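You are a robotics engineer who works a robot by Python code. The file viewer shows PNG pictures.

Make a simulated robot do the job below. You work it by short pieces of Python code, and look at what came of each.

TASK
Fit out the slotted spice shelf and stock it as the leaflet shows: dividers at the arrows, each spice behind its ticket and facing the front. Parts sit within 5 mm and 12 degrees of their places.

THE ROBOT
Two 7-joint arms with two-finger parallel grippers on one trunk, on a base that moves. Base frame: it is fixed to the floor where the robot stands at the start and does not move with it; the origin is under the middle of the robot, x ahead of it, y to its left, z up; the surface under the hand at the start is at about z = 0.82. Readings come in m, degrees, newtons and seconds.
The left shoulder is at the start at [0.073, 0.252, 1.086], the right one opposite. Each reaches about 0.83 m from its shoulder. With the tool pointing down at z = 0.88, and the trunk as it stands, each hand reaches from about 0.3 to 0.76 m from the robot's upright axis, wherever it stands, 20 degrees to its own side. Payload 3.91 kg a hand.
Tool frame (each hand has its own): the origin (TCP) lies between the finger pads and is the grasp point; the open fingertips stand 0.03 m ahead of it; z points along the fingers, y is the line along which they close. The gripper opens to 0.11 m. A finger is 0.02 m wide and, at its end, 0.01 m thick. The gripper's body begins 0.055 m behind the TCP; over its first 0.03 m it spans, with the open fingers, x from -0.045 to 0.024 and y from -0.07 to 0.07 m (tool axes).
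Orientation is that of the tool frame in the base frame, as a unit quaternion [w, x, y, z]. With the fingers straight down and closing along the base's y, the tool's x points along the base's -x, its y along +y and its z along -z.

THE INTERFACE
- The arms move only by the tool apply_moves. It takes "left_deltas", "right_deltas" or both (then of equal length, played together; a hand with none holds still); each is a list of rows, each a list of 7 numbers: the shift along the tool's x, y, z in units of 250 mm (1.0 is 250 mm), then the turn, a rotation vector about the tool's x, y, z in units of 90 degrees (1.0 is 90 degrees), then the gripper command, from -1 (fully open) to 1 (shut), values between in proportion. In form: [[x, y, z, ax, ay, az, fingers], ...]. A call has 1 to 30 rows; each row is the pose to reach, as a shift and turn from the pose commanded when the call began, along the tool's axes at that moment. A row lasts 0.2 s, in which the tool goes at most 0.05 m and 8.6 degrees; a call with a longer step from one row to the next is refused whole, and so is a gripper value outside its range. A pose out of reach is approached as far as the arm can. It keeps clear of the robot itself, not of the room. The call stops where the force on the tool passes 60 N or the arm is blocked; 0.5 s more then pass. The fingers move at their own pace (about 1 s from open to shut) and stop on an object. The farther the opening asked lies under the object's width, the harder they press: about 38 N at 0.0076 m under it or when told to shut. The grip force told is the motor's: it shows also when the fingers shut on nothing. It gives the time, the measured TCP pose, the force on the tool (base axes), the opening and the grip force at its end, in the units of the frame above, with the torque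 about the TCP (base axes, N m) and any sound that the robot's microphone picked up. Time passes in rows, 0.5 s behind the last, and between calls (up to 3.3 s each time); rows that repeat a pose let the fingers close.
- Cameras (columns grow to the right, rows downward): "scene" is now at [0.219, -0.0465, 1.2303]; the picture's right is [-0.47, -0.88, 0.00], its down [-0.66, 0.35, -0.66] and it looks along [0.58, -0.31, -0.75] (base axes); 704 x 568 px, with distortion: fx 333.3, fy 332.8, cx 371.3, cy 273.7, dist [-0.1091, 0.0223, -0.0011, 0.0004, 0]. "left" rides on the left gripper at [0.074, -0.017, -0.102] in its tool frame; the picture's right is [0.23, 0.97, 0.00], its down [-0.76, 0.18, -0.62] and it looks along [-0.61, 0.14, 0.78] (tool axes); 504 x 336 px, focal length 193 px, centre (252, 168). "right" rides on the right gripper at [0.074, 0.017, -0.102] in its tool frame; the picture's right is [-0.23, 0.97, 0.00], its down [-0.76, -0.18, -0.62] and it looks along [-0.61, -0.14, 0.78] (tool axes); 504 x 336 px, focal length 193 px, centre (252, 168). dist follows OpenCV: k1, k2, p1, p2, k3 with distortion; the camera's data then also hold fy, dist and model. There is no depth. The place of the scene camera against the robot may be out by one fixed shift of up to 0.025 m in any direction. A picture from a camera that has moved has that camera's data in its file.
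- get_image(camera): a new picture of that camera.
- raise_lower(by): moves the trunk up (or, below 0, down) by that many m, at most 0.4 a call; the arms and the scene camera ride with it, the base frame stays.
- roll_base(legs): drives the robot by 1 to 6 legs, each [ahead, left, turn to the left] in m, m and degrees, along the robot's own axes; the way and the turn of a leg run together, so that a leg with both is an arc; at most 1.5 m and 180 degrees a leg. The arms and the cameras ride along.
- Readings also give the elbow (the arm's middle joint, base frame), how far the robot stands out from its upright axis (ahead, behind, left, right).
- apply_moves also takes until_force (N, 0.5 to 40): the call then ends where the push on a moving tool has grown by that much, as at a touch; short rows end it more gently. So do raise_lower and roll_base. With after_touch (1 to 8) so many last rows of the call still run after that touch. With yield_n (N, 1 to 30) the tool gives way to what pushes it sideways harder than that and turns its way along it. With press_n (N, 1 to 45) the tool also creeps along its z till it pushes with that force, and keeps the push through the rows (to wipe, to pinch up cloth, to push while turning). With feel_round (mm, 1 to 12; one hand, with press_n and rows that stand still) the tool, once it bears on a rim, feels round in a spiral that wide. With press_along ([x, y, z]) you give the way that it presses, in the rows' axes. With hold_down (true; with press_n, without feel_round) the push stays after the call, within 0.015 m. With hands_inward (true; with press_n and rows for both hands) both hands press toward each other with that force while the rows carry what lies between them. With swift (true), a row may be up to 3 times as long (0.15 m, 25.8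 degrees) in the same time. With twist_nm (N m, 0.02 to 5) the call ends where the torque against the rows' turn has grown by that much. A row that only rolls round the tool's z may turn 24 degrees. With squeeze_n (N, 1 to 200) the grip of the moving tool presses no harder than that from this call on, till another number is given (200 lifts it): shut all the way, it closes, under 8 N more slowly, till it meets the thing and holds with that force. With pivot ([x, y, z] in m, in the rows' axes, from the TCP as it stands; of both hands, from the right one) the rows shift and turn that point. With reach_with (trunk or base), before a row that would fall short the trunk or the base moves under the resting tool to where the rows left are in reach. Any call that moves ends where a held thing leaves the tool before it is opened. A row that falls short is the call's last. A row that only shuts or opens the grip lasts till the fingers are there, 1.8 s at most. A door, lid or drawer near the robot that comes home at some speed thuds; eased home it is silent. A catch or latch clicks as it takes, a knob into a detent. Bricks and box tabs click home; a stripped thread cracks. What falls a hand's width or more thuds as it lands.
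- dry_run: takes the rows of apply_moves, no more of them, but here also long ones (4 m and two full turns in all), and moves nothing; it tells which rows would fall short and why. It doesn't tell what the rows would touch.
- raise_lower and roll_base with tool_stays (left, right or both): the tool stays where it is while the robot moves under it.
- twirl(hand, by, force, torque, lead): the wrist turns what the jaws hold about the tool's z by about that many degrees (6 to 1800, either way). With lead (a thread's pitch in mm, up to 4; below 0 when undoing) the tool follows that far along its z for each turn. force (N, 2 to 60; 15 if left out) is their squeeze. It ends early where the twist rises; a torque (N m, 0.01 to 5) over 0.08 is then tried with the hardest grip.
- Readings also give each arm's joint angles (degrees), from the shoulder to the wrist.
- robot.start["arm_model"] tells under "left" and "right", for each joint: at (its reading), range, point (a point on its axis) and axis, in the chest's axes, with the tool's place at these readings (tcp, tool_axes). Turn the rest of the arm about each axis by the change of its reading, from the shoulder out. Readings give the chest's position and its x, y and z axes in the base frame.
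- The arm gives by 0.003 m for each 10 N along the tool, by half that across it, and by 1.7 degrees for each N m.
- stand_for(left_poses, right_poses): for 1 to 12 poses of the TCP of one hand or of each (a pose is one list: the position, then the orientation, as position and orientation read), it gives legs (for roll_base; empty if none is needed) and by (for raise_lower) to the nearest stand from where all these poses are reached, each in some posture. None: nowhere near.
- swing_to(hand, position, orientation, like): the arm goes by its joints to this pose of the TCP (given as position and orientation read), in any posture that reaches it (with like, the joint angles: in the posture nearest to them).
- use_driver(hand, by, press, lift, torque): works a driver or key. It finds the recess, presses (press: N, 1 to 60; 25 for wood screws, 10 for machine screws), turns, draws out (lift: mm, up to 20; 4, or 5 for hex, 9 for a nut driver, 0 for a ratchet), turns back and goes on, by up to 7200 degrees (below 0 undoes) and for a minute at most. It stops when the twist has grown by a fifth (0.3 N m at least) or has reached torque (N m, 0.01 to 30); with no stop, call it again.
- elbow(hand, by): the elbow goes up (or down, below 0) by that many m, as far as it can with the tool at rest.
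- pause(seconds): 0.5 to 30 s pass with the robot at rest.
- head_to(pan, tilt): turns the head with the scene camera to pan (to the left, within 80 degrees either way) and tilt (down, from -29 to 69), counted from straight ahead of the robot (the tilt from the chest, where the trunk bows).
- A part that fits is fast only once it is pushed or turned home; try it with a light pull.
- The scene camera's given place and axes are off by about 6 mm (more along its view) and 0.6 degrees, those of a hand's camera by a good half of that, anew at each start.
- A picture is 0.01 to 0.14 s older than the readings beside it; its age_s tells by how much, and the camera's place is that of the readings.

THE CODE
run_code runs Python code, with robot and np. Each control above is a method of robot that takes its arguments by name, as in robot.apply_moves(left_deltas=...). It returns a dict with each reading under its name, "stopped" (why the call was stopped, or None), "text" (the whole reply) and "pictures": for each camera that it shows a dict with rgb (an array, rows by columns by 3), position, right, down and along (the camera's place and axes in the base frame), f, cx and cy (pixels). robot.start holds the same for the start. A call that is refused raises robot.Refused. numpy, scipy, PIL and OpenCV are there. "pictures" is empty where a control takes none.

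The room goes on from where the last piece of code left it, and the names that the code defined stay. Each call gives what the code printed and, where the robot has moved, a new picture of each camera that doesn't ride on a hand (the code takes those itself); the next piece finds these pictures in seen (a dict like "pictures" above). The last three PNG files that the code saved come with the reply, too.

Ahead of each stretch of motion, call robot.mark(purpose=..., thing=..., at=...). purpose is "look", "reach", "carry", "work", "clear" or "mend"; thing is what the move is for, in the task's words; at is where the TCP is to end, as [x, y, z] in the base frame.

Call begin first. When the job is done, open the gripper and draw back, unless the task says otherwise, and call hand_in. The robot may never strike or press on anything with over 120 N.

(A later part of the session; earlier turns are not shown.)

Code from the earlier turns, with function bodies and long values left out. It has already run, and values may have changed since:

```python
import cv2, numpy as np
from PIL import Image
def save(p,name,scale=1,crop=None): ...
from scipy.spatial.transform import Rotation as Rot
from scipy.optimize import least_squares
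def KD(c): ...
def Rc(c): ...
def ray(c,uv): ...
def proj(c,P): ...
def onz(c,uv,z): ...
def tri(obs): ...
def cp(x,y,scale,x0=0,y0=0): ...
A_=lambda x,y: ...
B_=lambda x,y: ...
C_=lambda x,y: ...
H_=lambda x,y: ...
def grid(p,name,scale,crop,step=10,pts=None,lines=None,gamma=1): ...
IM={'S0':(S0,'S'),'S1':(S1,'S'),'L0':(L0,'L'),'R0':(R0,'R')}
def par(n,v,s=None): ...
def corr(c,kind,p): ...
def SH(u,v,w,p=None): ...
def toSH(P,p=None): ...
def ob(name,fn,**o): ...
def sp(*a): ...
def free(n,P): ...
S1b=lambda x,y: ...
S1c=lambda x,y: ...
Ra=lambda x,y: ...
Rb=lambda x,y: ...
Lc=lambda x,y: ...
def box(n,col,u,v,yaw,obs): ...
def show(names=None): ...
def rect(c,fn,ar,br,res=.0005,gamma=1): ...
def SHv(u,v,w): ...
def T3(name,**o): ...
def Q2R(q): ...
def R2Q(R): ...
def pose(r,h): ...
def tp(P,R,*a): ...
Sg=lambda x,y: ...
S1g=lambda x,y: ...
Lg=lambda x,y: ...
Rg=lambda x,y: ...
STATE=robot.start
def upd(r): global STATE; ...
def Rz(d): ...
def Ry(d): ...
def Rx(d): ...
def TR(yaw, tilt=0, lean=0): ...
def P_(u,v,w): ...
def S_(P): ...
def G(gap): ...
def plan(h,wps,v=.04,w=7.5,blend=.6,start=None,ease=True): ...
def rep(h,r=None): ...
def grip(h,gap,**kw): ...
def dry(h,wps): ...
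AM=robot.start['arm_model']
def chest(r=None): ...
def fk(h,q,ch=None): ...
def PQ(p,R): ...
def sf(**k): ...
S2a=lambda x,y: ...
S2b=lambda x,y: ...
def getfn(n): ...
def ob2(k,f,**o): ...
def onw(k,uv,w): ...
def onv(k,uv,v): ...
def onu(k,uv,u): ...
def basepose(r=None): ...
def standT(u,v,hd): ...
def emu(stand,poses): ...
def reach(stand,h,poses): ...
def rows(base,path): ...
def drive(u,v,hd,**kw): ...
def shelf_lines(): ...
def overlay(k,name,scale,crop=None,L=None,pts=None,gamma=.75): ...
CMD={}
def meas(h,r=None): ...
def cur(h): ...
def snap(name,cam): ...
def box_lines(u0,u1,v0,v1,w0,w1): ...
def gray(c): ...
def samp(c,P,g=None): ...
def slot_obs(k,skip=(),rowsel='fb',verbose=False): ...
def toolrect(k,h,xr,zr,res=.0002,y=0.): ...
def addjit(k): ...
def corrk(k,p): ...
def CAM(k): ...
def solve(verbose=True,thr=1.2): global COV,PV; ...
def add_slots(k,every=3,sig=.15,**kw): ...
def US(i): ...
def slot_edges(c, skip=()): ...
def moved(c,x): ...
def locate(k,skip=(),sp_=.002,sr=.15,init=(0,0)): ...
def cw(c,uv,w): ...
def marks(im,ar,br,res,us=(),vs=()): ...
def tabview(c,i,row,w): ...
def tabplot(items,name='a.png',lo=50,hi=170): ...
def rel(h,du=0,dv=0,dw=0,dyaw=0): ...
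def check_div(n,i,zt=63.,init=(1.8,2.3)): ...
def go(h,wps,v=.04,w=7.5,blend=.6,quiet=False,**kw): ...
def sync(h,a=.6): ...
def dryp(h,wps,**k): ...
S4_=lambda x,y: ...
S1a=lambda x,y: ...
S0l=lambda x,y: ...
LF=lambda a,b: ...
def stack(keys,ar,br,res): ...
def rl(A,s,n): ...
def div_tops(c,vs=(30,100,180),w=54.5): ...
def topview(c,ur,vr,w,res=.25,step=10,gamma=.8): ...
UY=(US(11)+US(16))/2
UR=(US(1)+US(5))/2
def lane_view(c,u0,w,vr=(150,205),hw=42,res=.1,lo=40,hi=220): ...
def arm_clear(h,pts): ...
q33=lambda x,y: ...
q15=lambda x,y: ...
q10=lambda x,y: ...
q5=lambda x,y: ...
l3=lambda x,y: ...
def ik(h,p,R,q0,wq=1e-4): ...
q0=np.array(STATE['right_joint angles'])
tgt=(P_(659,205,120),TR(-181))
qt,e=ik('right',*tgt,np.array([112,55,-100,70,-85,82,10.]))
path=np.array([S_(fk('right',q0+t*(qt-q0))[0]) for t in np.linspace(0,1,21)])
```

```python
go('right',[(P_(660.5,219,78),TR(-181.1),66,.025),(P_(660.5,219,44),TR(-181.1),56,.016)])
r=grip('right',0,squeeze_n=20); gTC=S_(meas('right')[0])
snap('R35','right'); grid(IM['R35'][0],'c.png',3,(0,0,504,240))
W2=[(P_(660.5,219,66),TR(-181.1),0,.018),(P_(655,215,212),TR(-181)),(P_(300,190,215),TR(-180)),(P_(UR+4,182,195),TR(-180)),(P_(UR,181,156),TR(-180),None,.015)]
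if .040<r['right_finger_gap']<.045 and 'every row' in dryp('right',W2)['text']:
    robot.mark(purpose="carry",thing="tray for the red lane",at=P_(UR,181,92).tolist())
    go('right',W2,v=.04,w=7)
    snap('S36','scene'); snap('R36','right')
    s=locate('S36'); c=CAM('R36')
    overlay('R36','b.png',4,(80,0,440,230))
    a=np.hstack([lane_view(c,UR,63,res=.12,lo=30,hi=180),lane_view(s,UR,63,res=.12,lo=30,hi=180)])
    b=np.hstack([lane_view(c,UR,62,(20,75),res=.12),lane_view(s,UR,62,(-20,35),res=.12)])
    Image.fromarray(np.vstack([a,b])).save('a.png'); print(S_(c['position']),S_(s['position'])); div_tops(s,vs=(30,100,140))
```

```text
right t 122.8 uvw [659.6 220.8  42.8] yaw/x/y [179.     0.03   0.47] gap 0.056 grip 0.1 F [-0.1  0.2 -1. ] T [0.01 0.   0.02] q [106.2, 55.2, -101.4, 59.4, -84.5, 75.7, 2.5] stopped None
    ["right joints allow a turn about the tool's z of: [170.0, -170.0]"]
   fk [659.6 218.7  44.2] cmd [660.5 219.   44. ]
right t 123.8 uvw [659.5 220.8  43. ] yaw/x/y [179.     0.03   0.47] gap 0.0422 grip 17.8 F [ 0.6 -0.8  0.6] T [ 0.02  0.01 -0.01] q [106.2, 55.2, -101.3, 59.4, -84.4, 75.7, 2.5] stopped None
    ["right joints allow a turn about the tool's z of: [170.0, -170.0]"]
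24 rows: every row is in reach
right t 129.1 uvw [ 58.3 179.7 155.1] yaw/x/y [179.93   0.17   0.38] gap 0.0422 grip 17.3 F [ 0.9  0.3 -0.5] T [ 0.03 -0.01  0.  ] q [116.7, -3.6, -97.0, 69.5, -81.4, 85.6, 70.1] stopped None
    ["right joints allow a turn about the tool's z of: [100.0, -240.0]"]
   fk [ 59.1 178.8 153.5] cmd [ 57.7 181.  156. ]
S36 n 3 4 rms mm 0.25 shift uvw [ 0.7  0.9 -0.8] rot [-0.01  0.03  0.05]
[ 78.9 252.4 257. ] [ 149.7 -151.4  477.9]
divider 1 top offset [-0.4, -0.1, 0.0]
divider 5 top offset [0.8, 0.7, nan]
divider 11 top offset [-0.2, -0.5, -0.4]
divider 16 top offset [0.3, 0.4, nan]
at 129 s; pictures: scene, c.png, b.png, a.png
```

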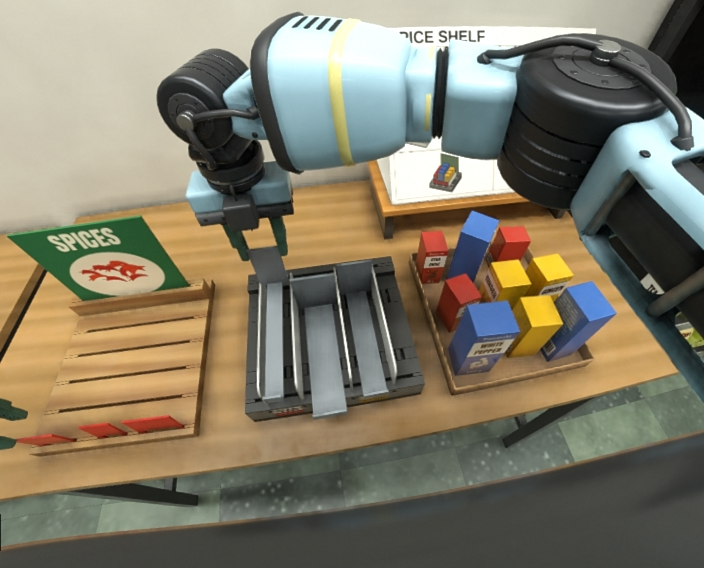

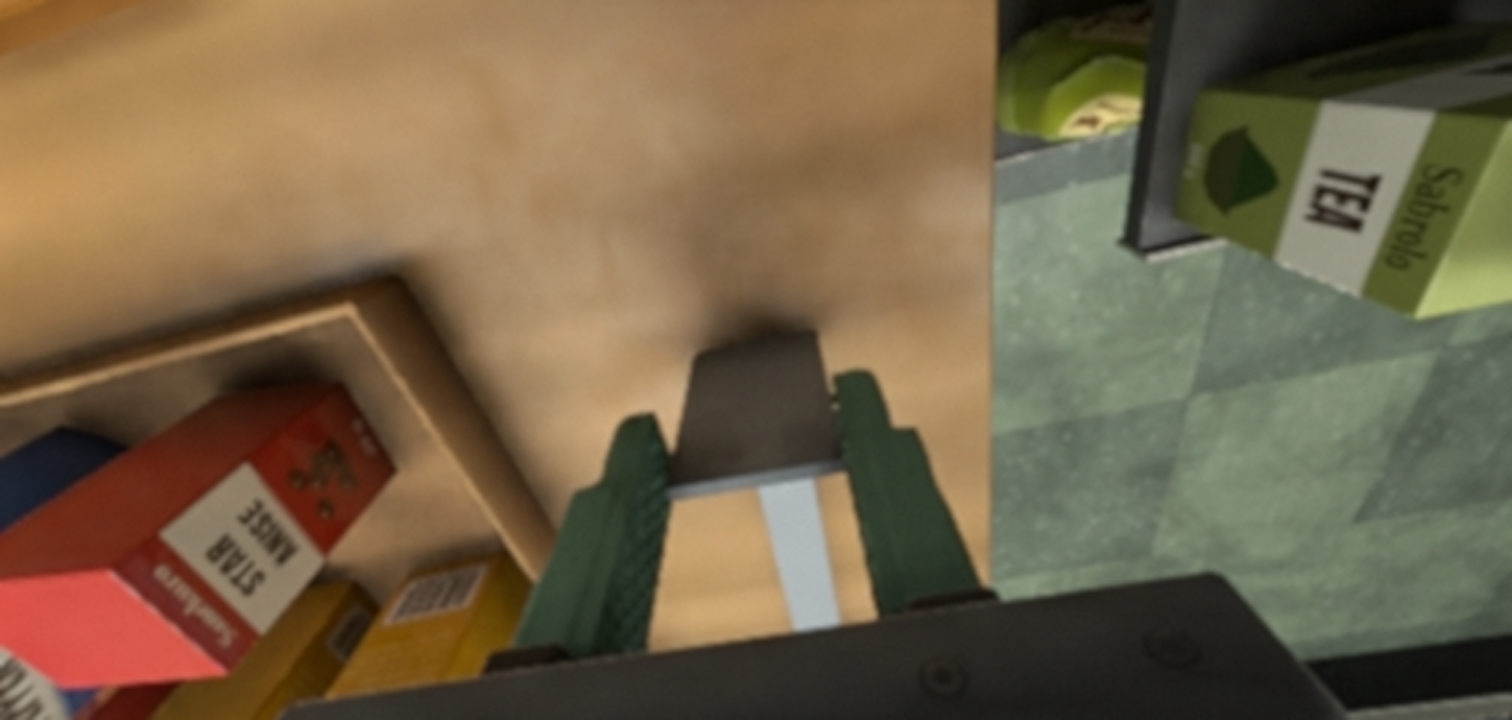

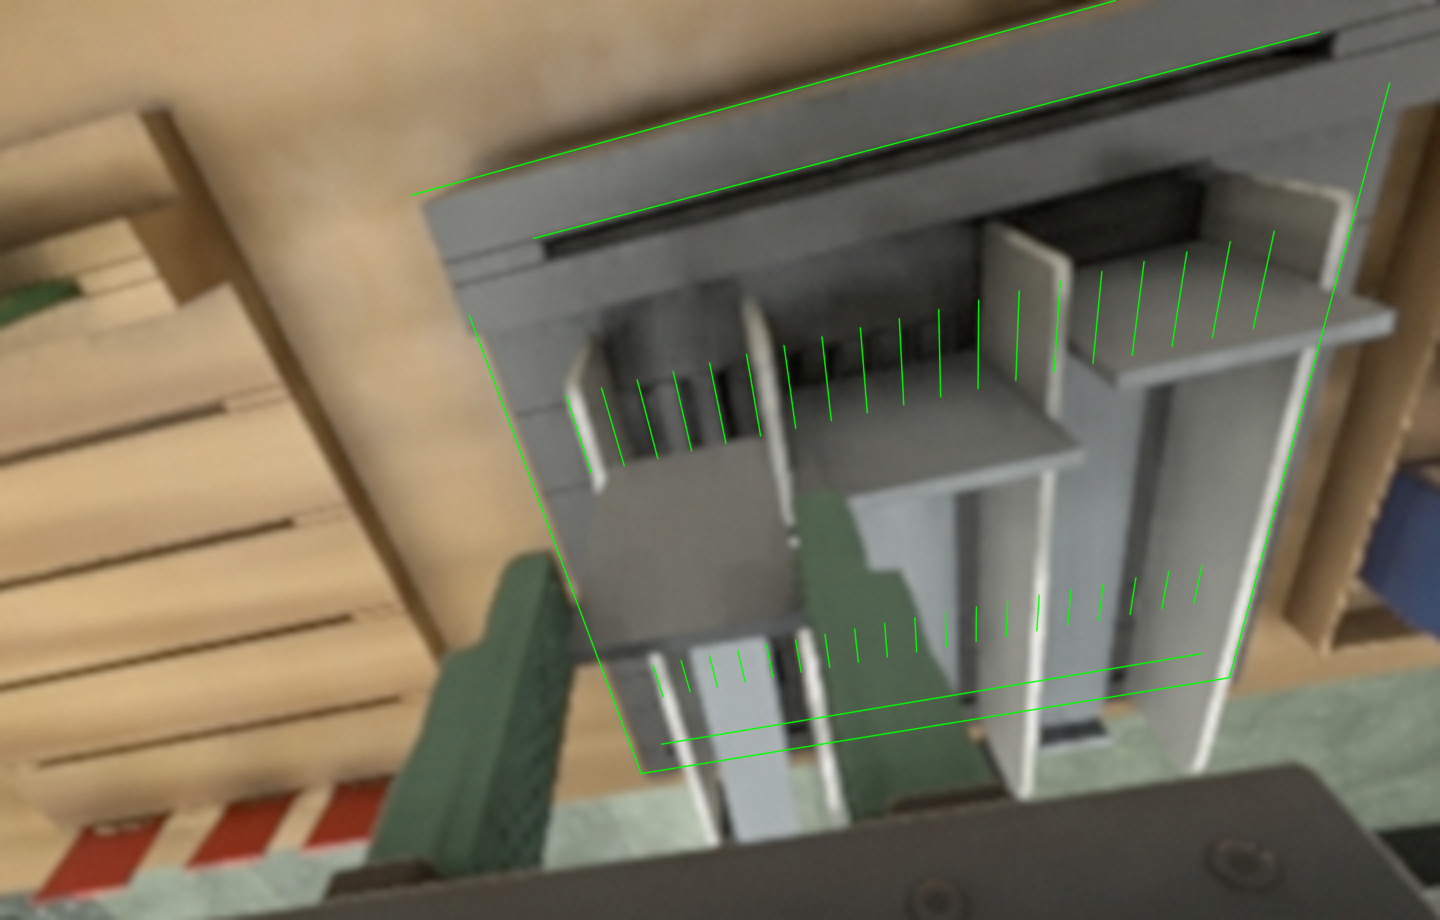

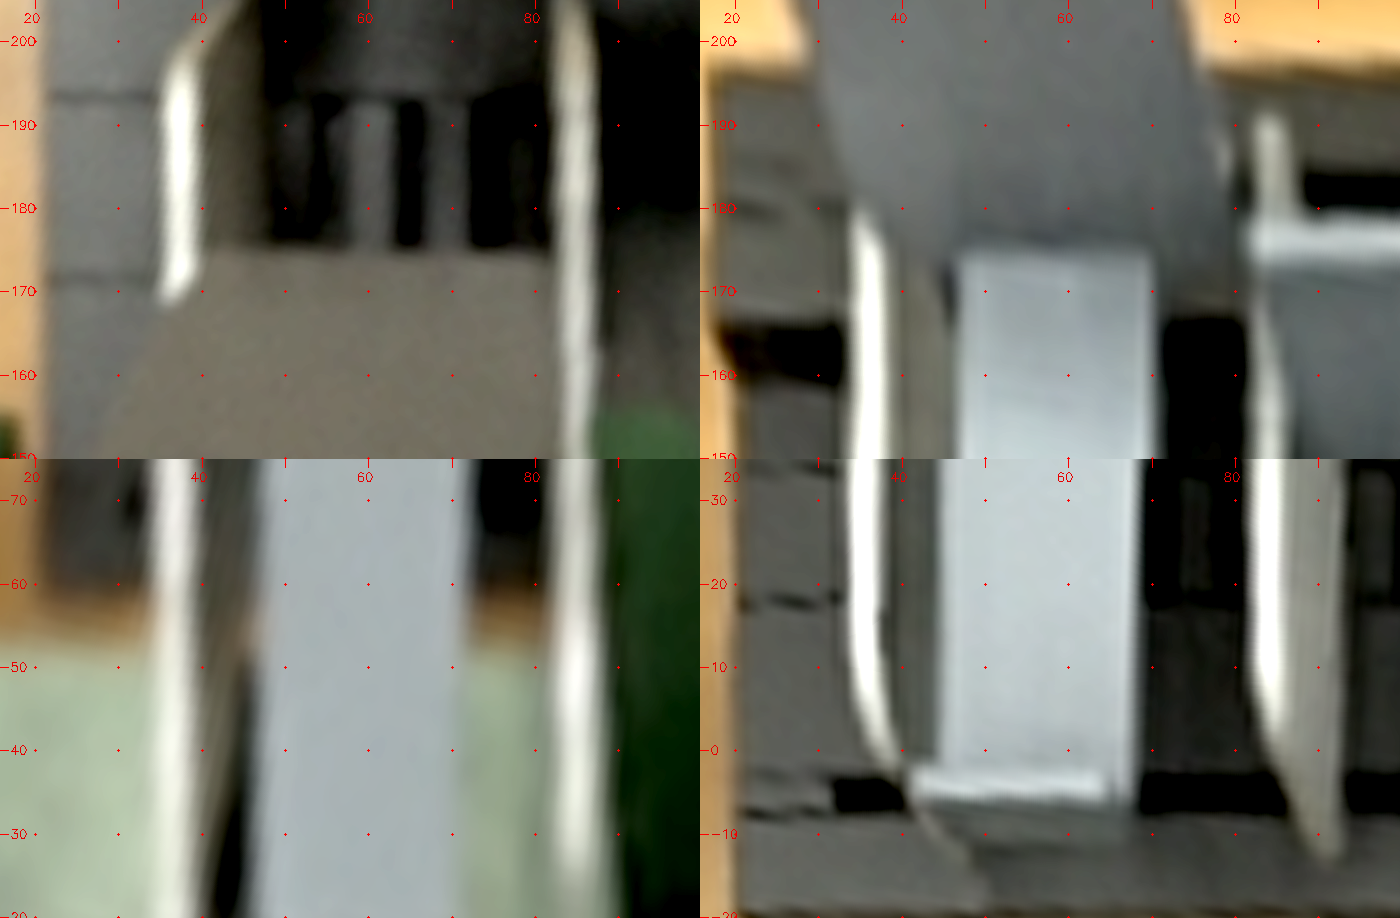

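```python
sync('right')
d=(-.85,3.7)
go('right',[(*rel('right',*d,-2,.7),None,.004),(*rel('right',*d,-14,.7),None,.003),(*rel('right',*d,-56,.7),None,.005),(*rel('right',*d,-67,.7),None,.002)],until_force=4)
snap('S37','scene'); snap('R37','right')
s=locate('S37')
Image.fromarray(topview(s,(10,240),(-40,215),2,.22)).save('a.png')
grid(IM['R37'][0],'b.png',4,(100,0,460,230),gamma=.7)
```

```text
ended short by [-0.4  0.3  5. ]
right t 133.5 uvw [ 56.6 184.2  93.3] yaw/x/y [-179.26    0.15    0.49] gap 0.0422 grip 17.3 F [ 0.  -1.  -0.1] T [ 0.   -0.01 -0.05] q [111.1, -4.8, -100.4, 67.1, -85.2, 80.9, 68.4] stopped stopped in row 19 (right hand): the force on the tool changed by as much as was asked; the commanded pose now lies on the row's line, as far along as the tool got
    ["right joints allow a turn about the tool's z of: [100.0, -240.0]", "stopped in row 19 (right hand): the force on the tool changed by as much as was asked; the commanded pose now lies on the row's line, as far along as the tool got"]
   fk [ 57.5 183.9  92.7] cmd [ 57.5 183.7  93. ]
S37 n 3 4 rms mm 0.18 shift uvw [ 0.6  0.7 -0.4] rot [-0.01  0.03  0.08]
at 133 s; pictures: scene, a.png, b.png
```

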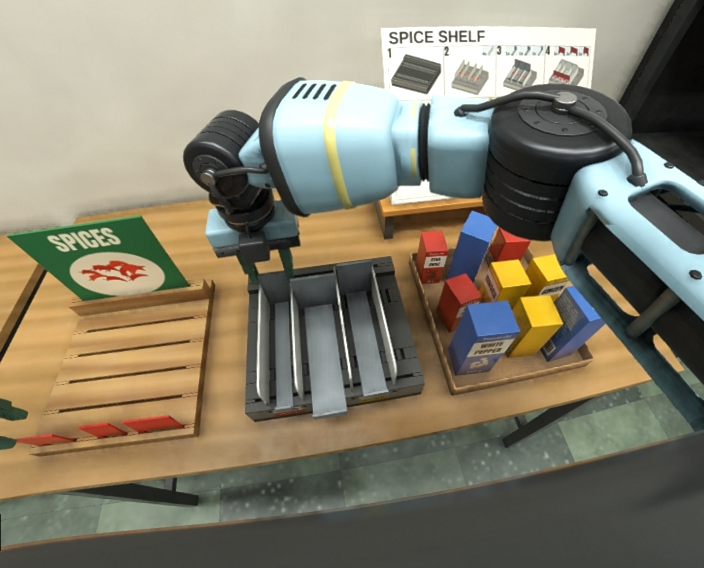

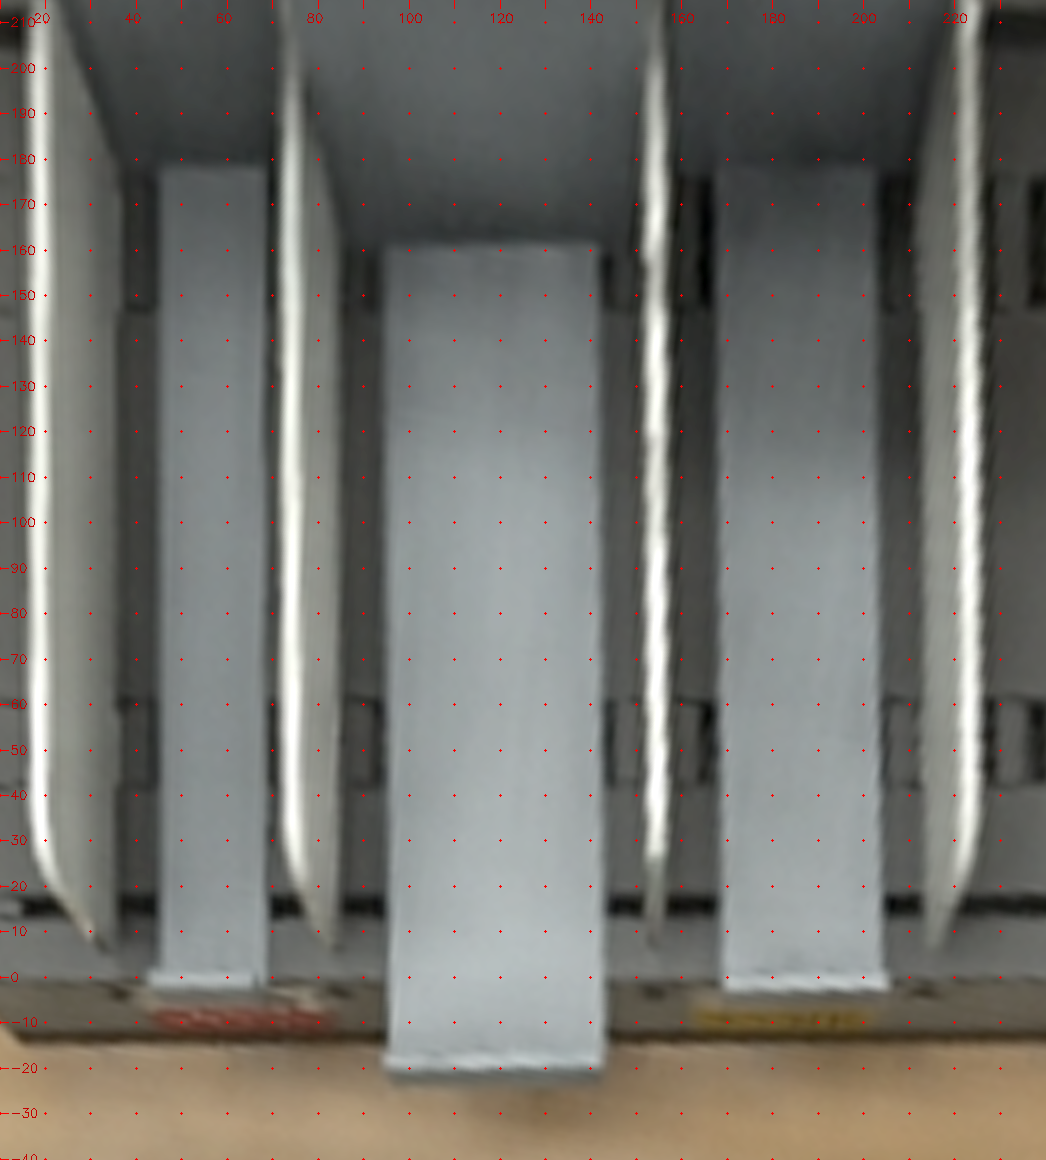

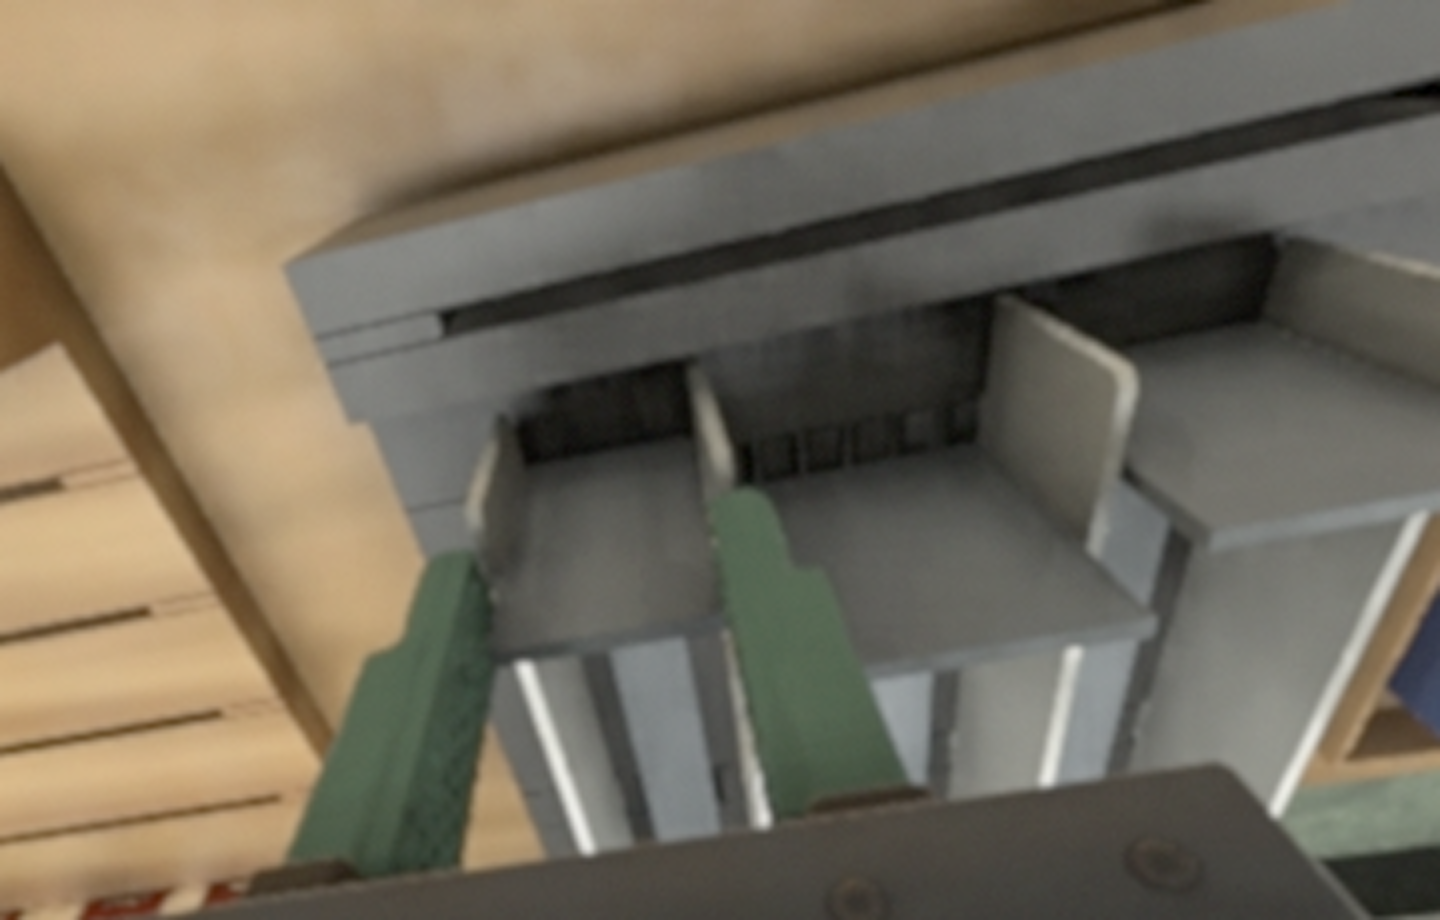

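```python
robot.mark(purpose="clear",thing="tray for the red lane",at=P_(58,184,122).tolist())
grip('right',54)
go('right',[(*rel('right',0,0,32),54),(P_(100,152,127),TR(179.7),28,.03),(P_(118.3,143,120),TR(179.7),24,.03),(P_(118.3,143,76),TR(179.7),24,.02)])
robot.mark(purpose="work",thing="tray for the blue lane",at=P_(118.3,166,76).tolist())
sync('right')
if abs(np.array(STATE['right_ft_force'])).max()<2.5:
    go('right',[(P_(118.3,165,76),TR(179.7),24,.005)],until_force=5)
snap('S38','scene'); snap('R38','right')
s=locate('S38')
Image.fromarray(topview(s,(10,240),(-40,215),2,.22)).save('a.png')
grid(IM['R38'][0],'b.png',4,(100,0,460,230),gamma=.7)
```

```text
right t 134.0 uvw [ 56.6 184.1  93.3] yaw/x/y [-179.26    0.15    0.49] gap 0.0544 grip 0.1 F [-0.5  0.6  0.3] T [ 0.01  0.01 -0.02] q [111.1, -4.8, -100.4, 67.1, -85.2, 80.8, 68.4] stopped None
    ["right joints allow a turn about the tool's z of: [100.0, -240.0]"]
right t 135.8 uvw [119.5 144.7  75. ] yaw/x/y [-179.96   -0.23   -0.04] gap 0.0234 grip 0.1 F [0.3 1.  0.1] T [-0.05  0.    0.04] q [110.8, 8.4, -102.0, 88.1, -88.6, 78.0, 77.1] stopped None
    ["right joints allow a turn about the tool's z of: [100.0, -250.0]"]
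   fk [119.4 143.5  74.2] cmd [118.3 143.   76. ]
right t 137.5 uvw [117.2 165.1  79.2] yaw/x/y [179.59   0.38  -0.17] gap 0.0234 grip 0.1 F [ 0.3 -0.3  0.1] T [0.01 0.   0.  ] q [110.6, 6.8, -101.5, 82.2, -87.6, 79.1, 73.4] stopped None
    ["right joints allow a turn about the tool's z of: [100.0, -240.0]"]
   fk [118.9 165.4  77.1] cmd [118.3 165.   76. ]
S38 n 3 4 rms mm 0.29 shift uvw [ 0.7  0.9 -0.7] rot [-0.01  0.03  0.05]
at 138 s; pictures: scene, a.png, b.png
```

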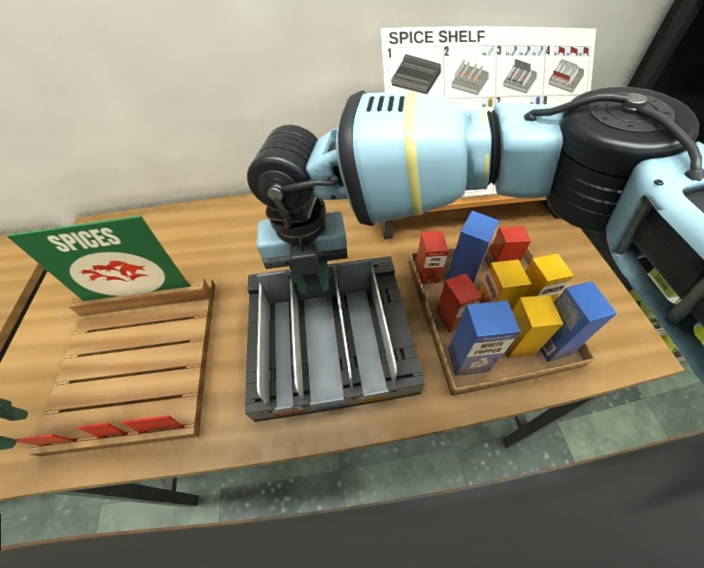

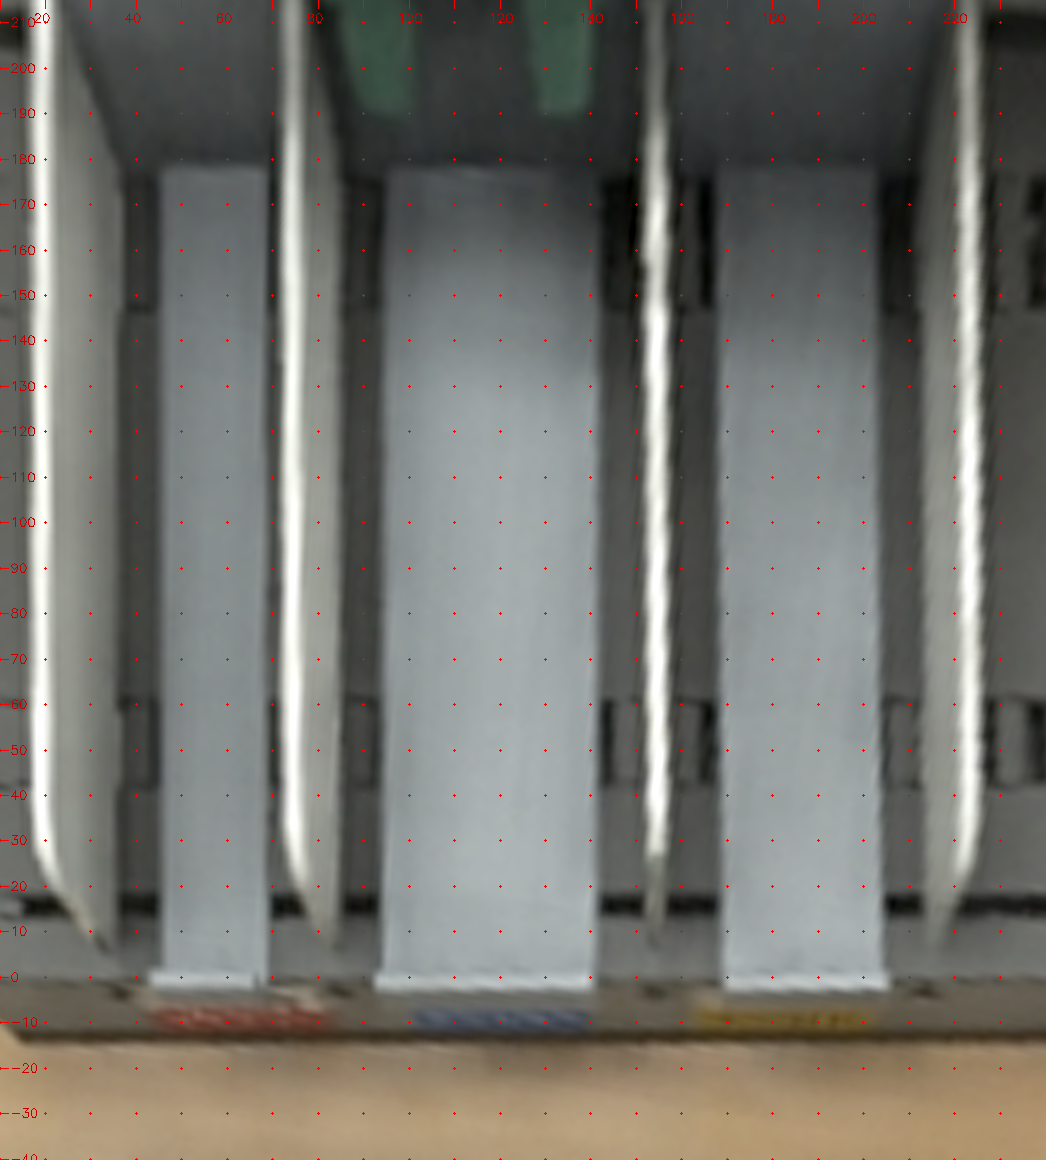

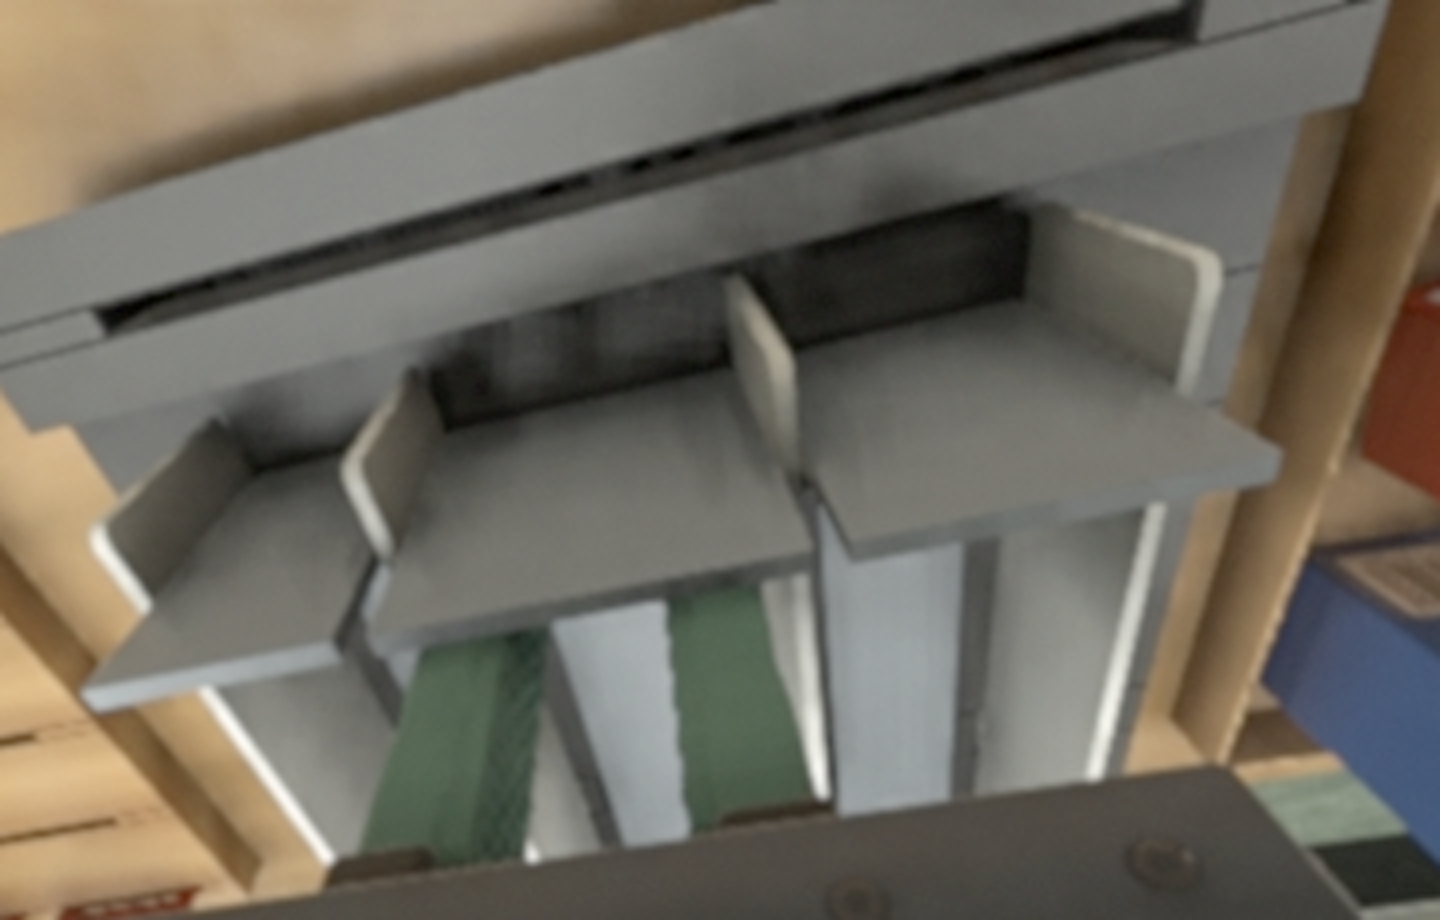

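```python
robot.mark(purpose="clear",thing="tray for the blue lane",at=P_(352,124,150).tolist())
go('right',[(*rel('right',0,-6,3),None,.015),(P_(120,156,135),TR(180),30),(P_(270,135,160),TR(186),56),(P_(351.5,123,145),TR(190.8),58)])
snap('S39','scene'); snap('R39','right')
c=CAM('L34')
Image.fromarray(np.vstack([topview(c,(-345,-215),(-20,22),17,.1),topview(c,(-345,-215),(-20,22),-32,.1)])).save('a.png')
grid(IM['R39'][0],'b.png',3,(0,0,504,240),gamma=.8)
print(S_(c['position']))
```

```text
right t 140.0 uvw [352.1 122.8 146.5] yaw/x/y [-169.33   -0.01    0.11] gap 0.0577 grip 0.1 F [ 0.   0.2 -0.3] T [-0.   -0.02  0.01] q [119.4, 47.3, -100.1, 112.1, -85.4, 84.6, 51.0] stopped None
    ["right joints allow a turn about the tool's z of: [120.0, -220.0]"]
   fk [352.6 122.9 146.6] cmd [351.5 123.  145. ]
[-226.4   18.8  179.2]
at 140 s; pictures: scene, a.png, b.png
```

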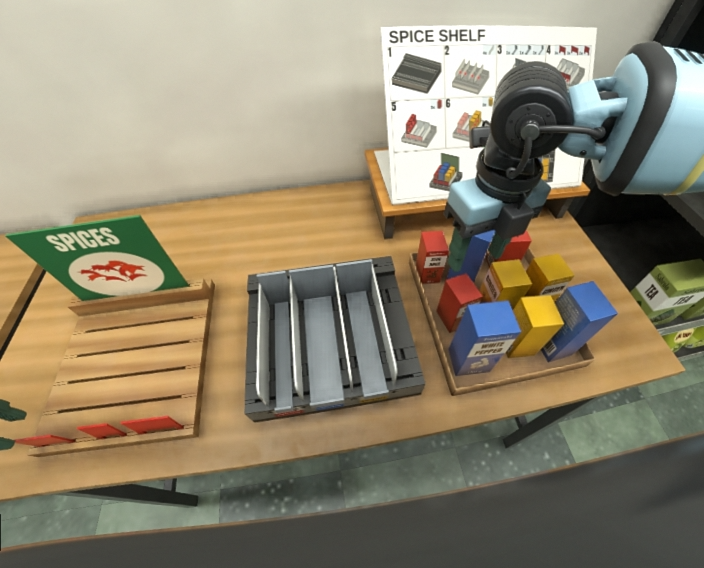

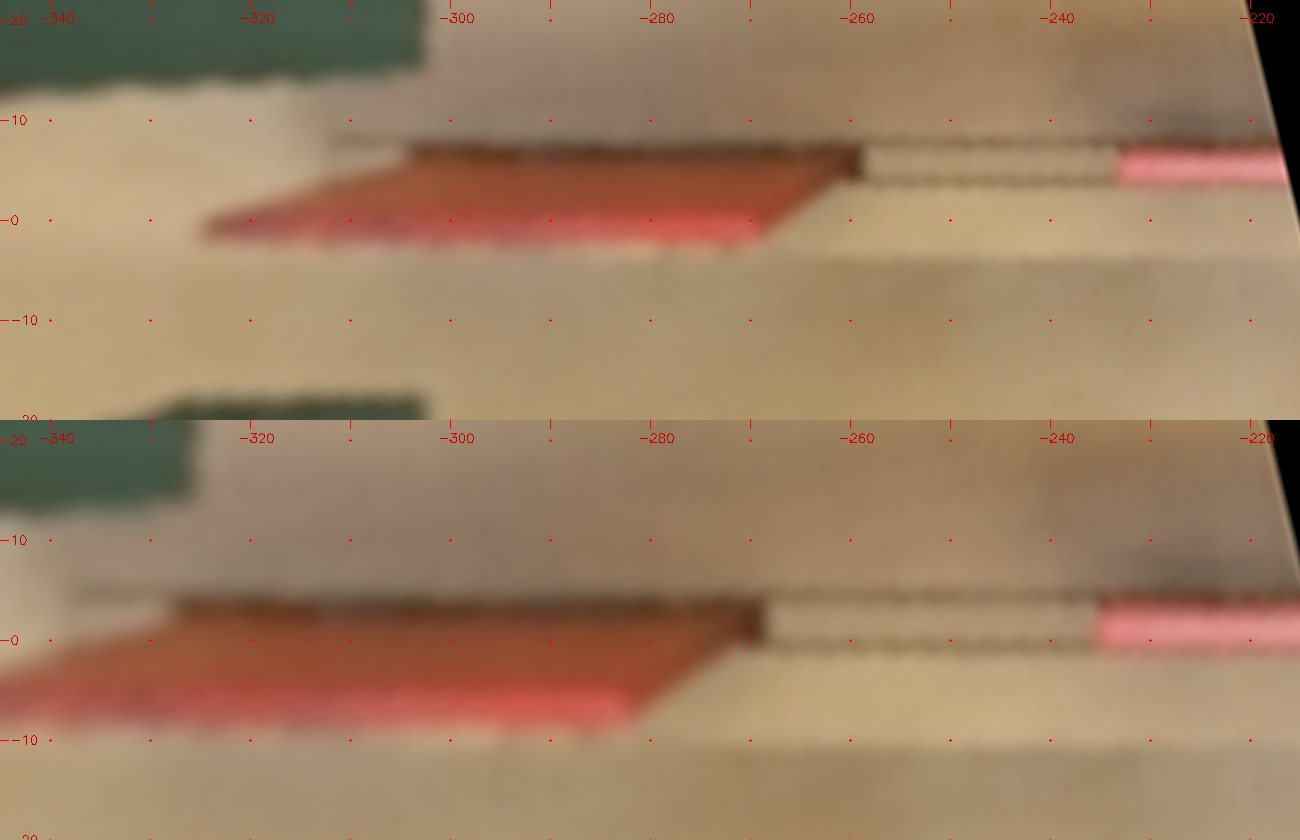

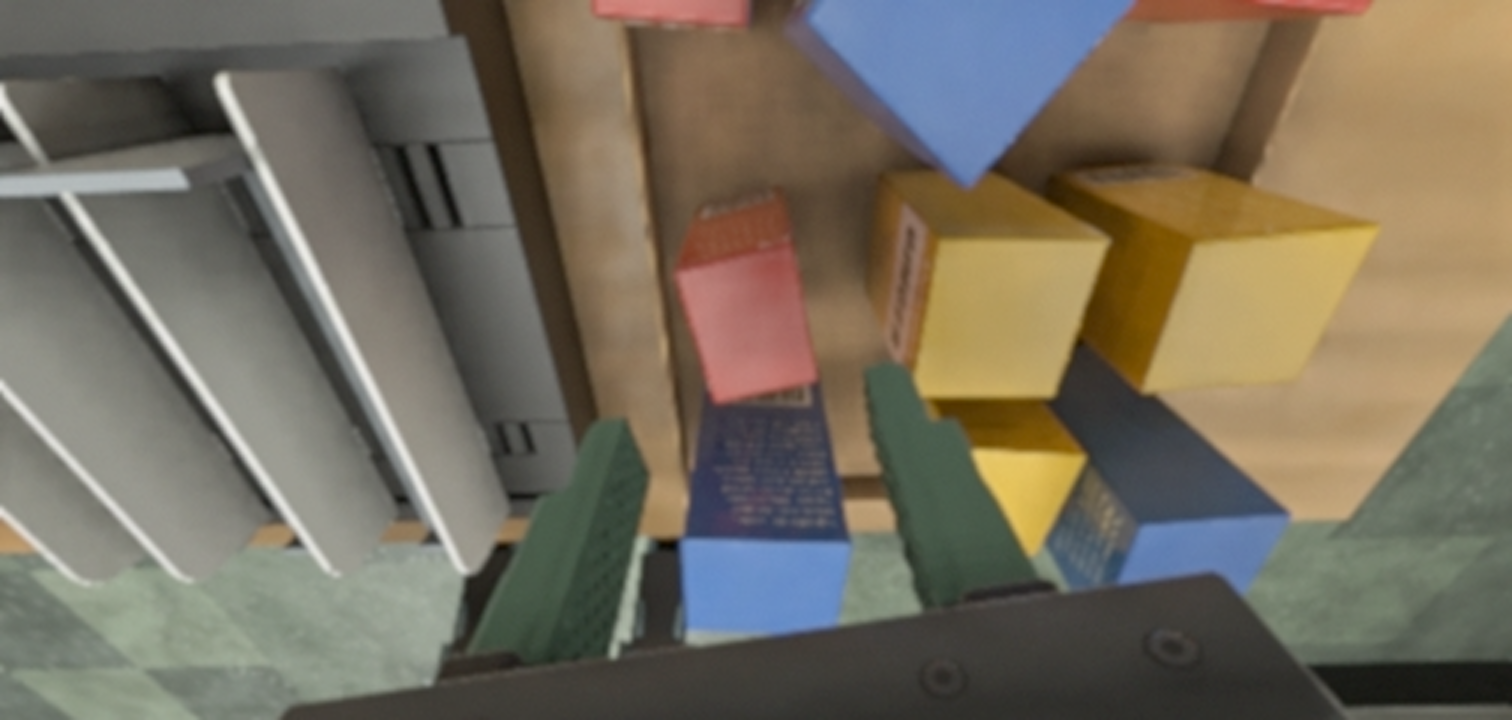

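```python
robot.mark(purpose="reach",thing="front plate for the yellow lane",at=P_(-297.5,1.6,18).tolist())
sync('left')
go('left',[(P_(-297.5,1,40),TR(90),20,.02),(P_(-297.5,1.5,18),TR(90),11,.015)])
r=grip('left',1.2,squeeze_n=12); gP=S_(meas('left')[0])
snap('L40','left'); grid(IM['L40'][0],'a.png',4,(80,0,440,230))
```

```text
left t 141.5 uvw [-298.3    3.3   17.2] yaw/x/y [89.8   0.16  0.03] gap 0.0114 grip 0.0 F [0.6 0.3 1.5] T [0.01 0.03 0.  ] q [121.7, 92.0, -125.6, 127.6, -105.2, 71.6, -49.6] stopped None
    ["left joints allow a turn about the tool's z of: [120.0, -220.0]"]
   fk [-296.     2.2   18.2] cmd [-297.5    1.5   18. ]
left t 142.2 uvw [-298.3    3.4   17.2] yaw/x/y [89.8   0.16  0.03] gap 0.0025 grip 17.9 F [-0.3 -0.4  0.8] T [-0.01 -0.    0.01] q [121.7, 92.0, -125.5, 127.5, -105.2, 71.6, -49.6] stopped None
    ["left joints allow a turn about the tool's z of: [120.0, -220.0]"]
at 142 s; pictures: scene, a.png
```

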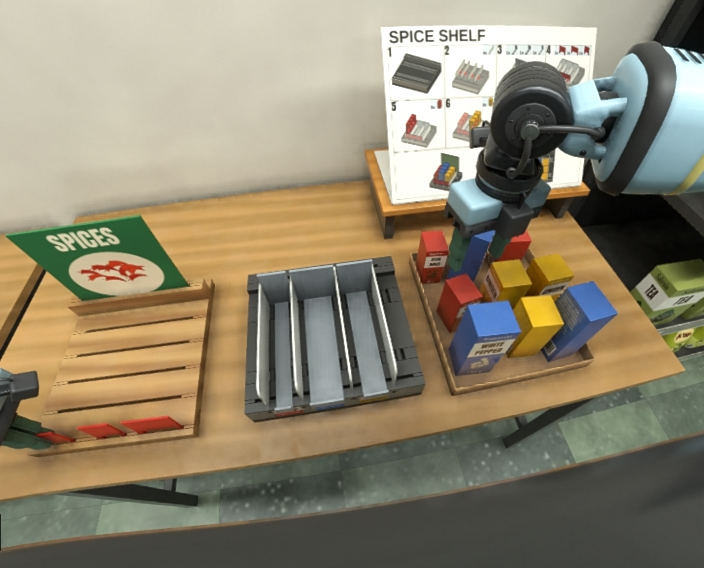

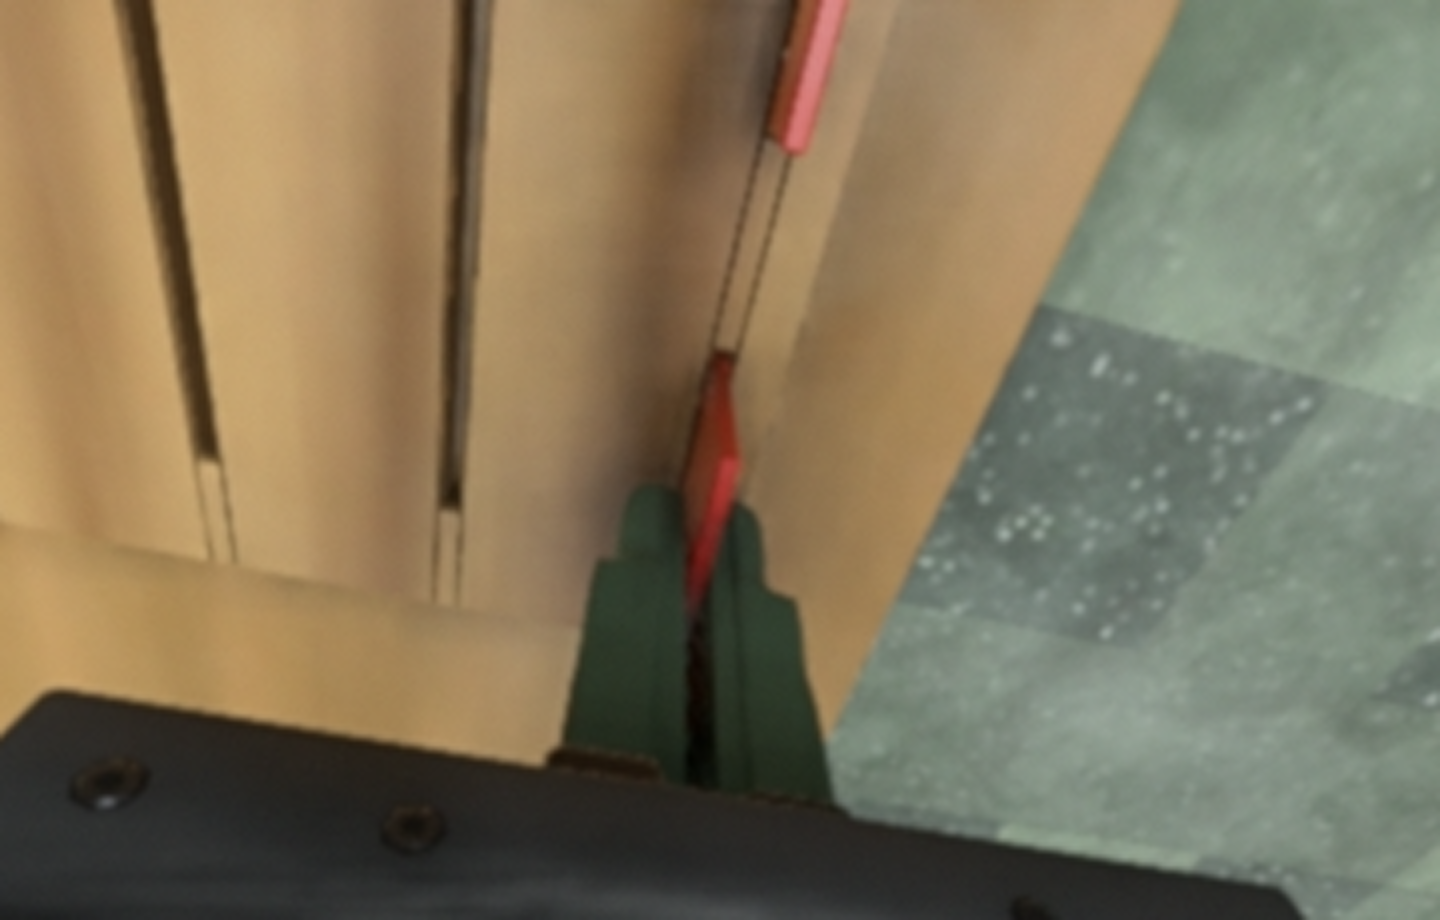

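```python
robot.mark(purpose="carry",thing="front plate for the yellow lane",at=P_(UY,15,50).tolist())
W=[(*rel('left',0,0,18),None,.012),(P_(-280,4,95),TR(90)),(P_(-20,12,138),TR(90)),(P_(UY-12,15,136),TR(90)),(P_(UY-.5,14.8,123),TR(90),None,.012)]
if 'every row' in dryp('left',W)['text']:
    go('left',W)
    snap('S41','scene'); snap('L41','left')
    overlay('L41','a.png',4,(80,0,440,230))
    grid(IM['S41'][0],'b.png',6,(240,270,440,440),gamma=.8)
```

```text
18 rows: every row is in reach
left t 146.3 uvw [184.3  15.8 121.2] yaw/x/y [90.12  0.07  0.09] gap 0.0025 grip 18.6 F [-0.7 -0.7  0. ] T [ 0.02  0.03 -0.01] q [120.3, 4.3, -101.9, 108.9, -83.7, 76.2, 15.1] stopped None
    ["left joints allow a turn about the tool's z of: [180.0, -160.0]"]
   fk [184.7  16.1 122.2] cmd [184.   14.8 123. ]
at 146 s; pictures: scene, a.png, b.png
```

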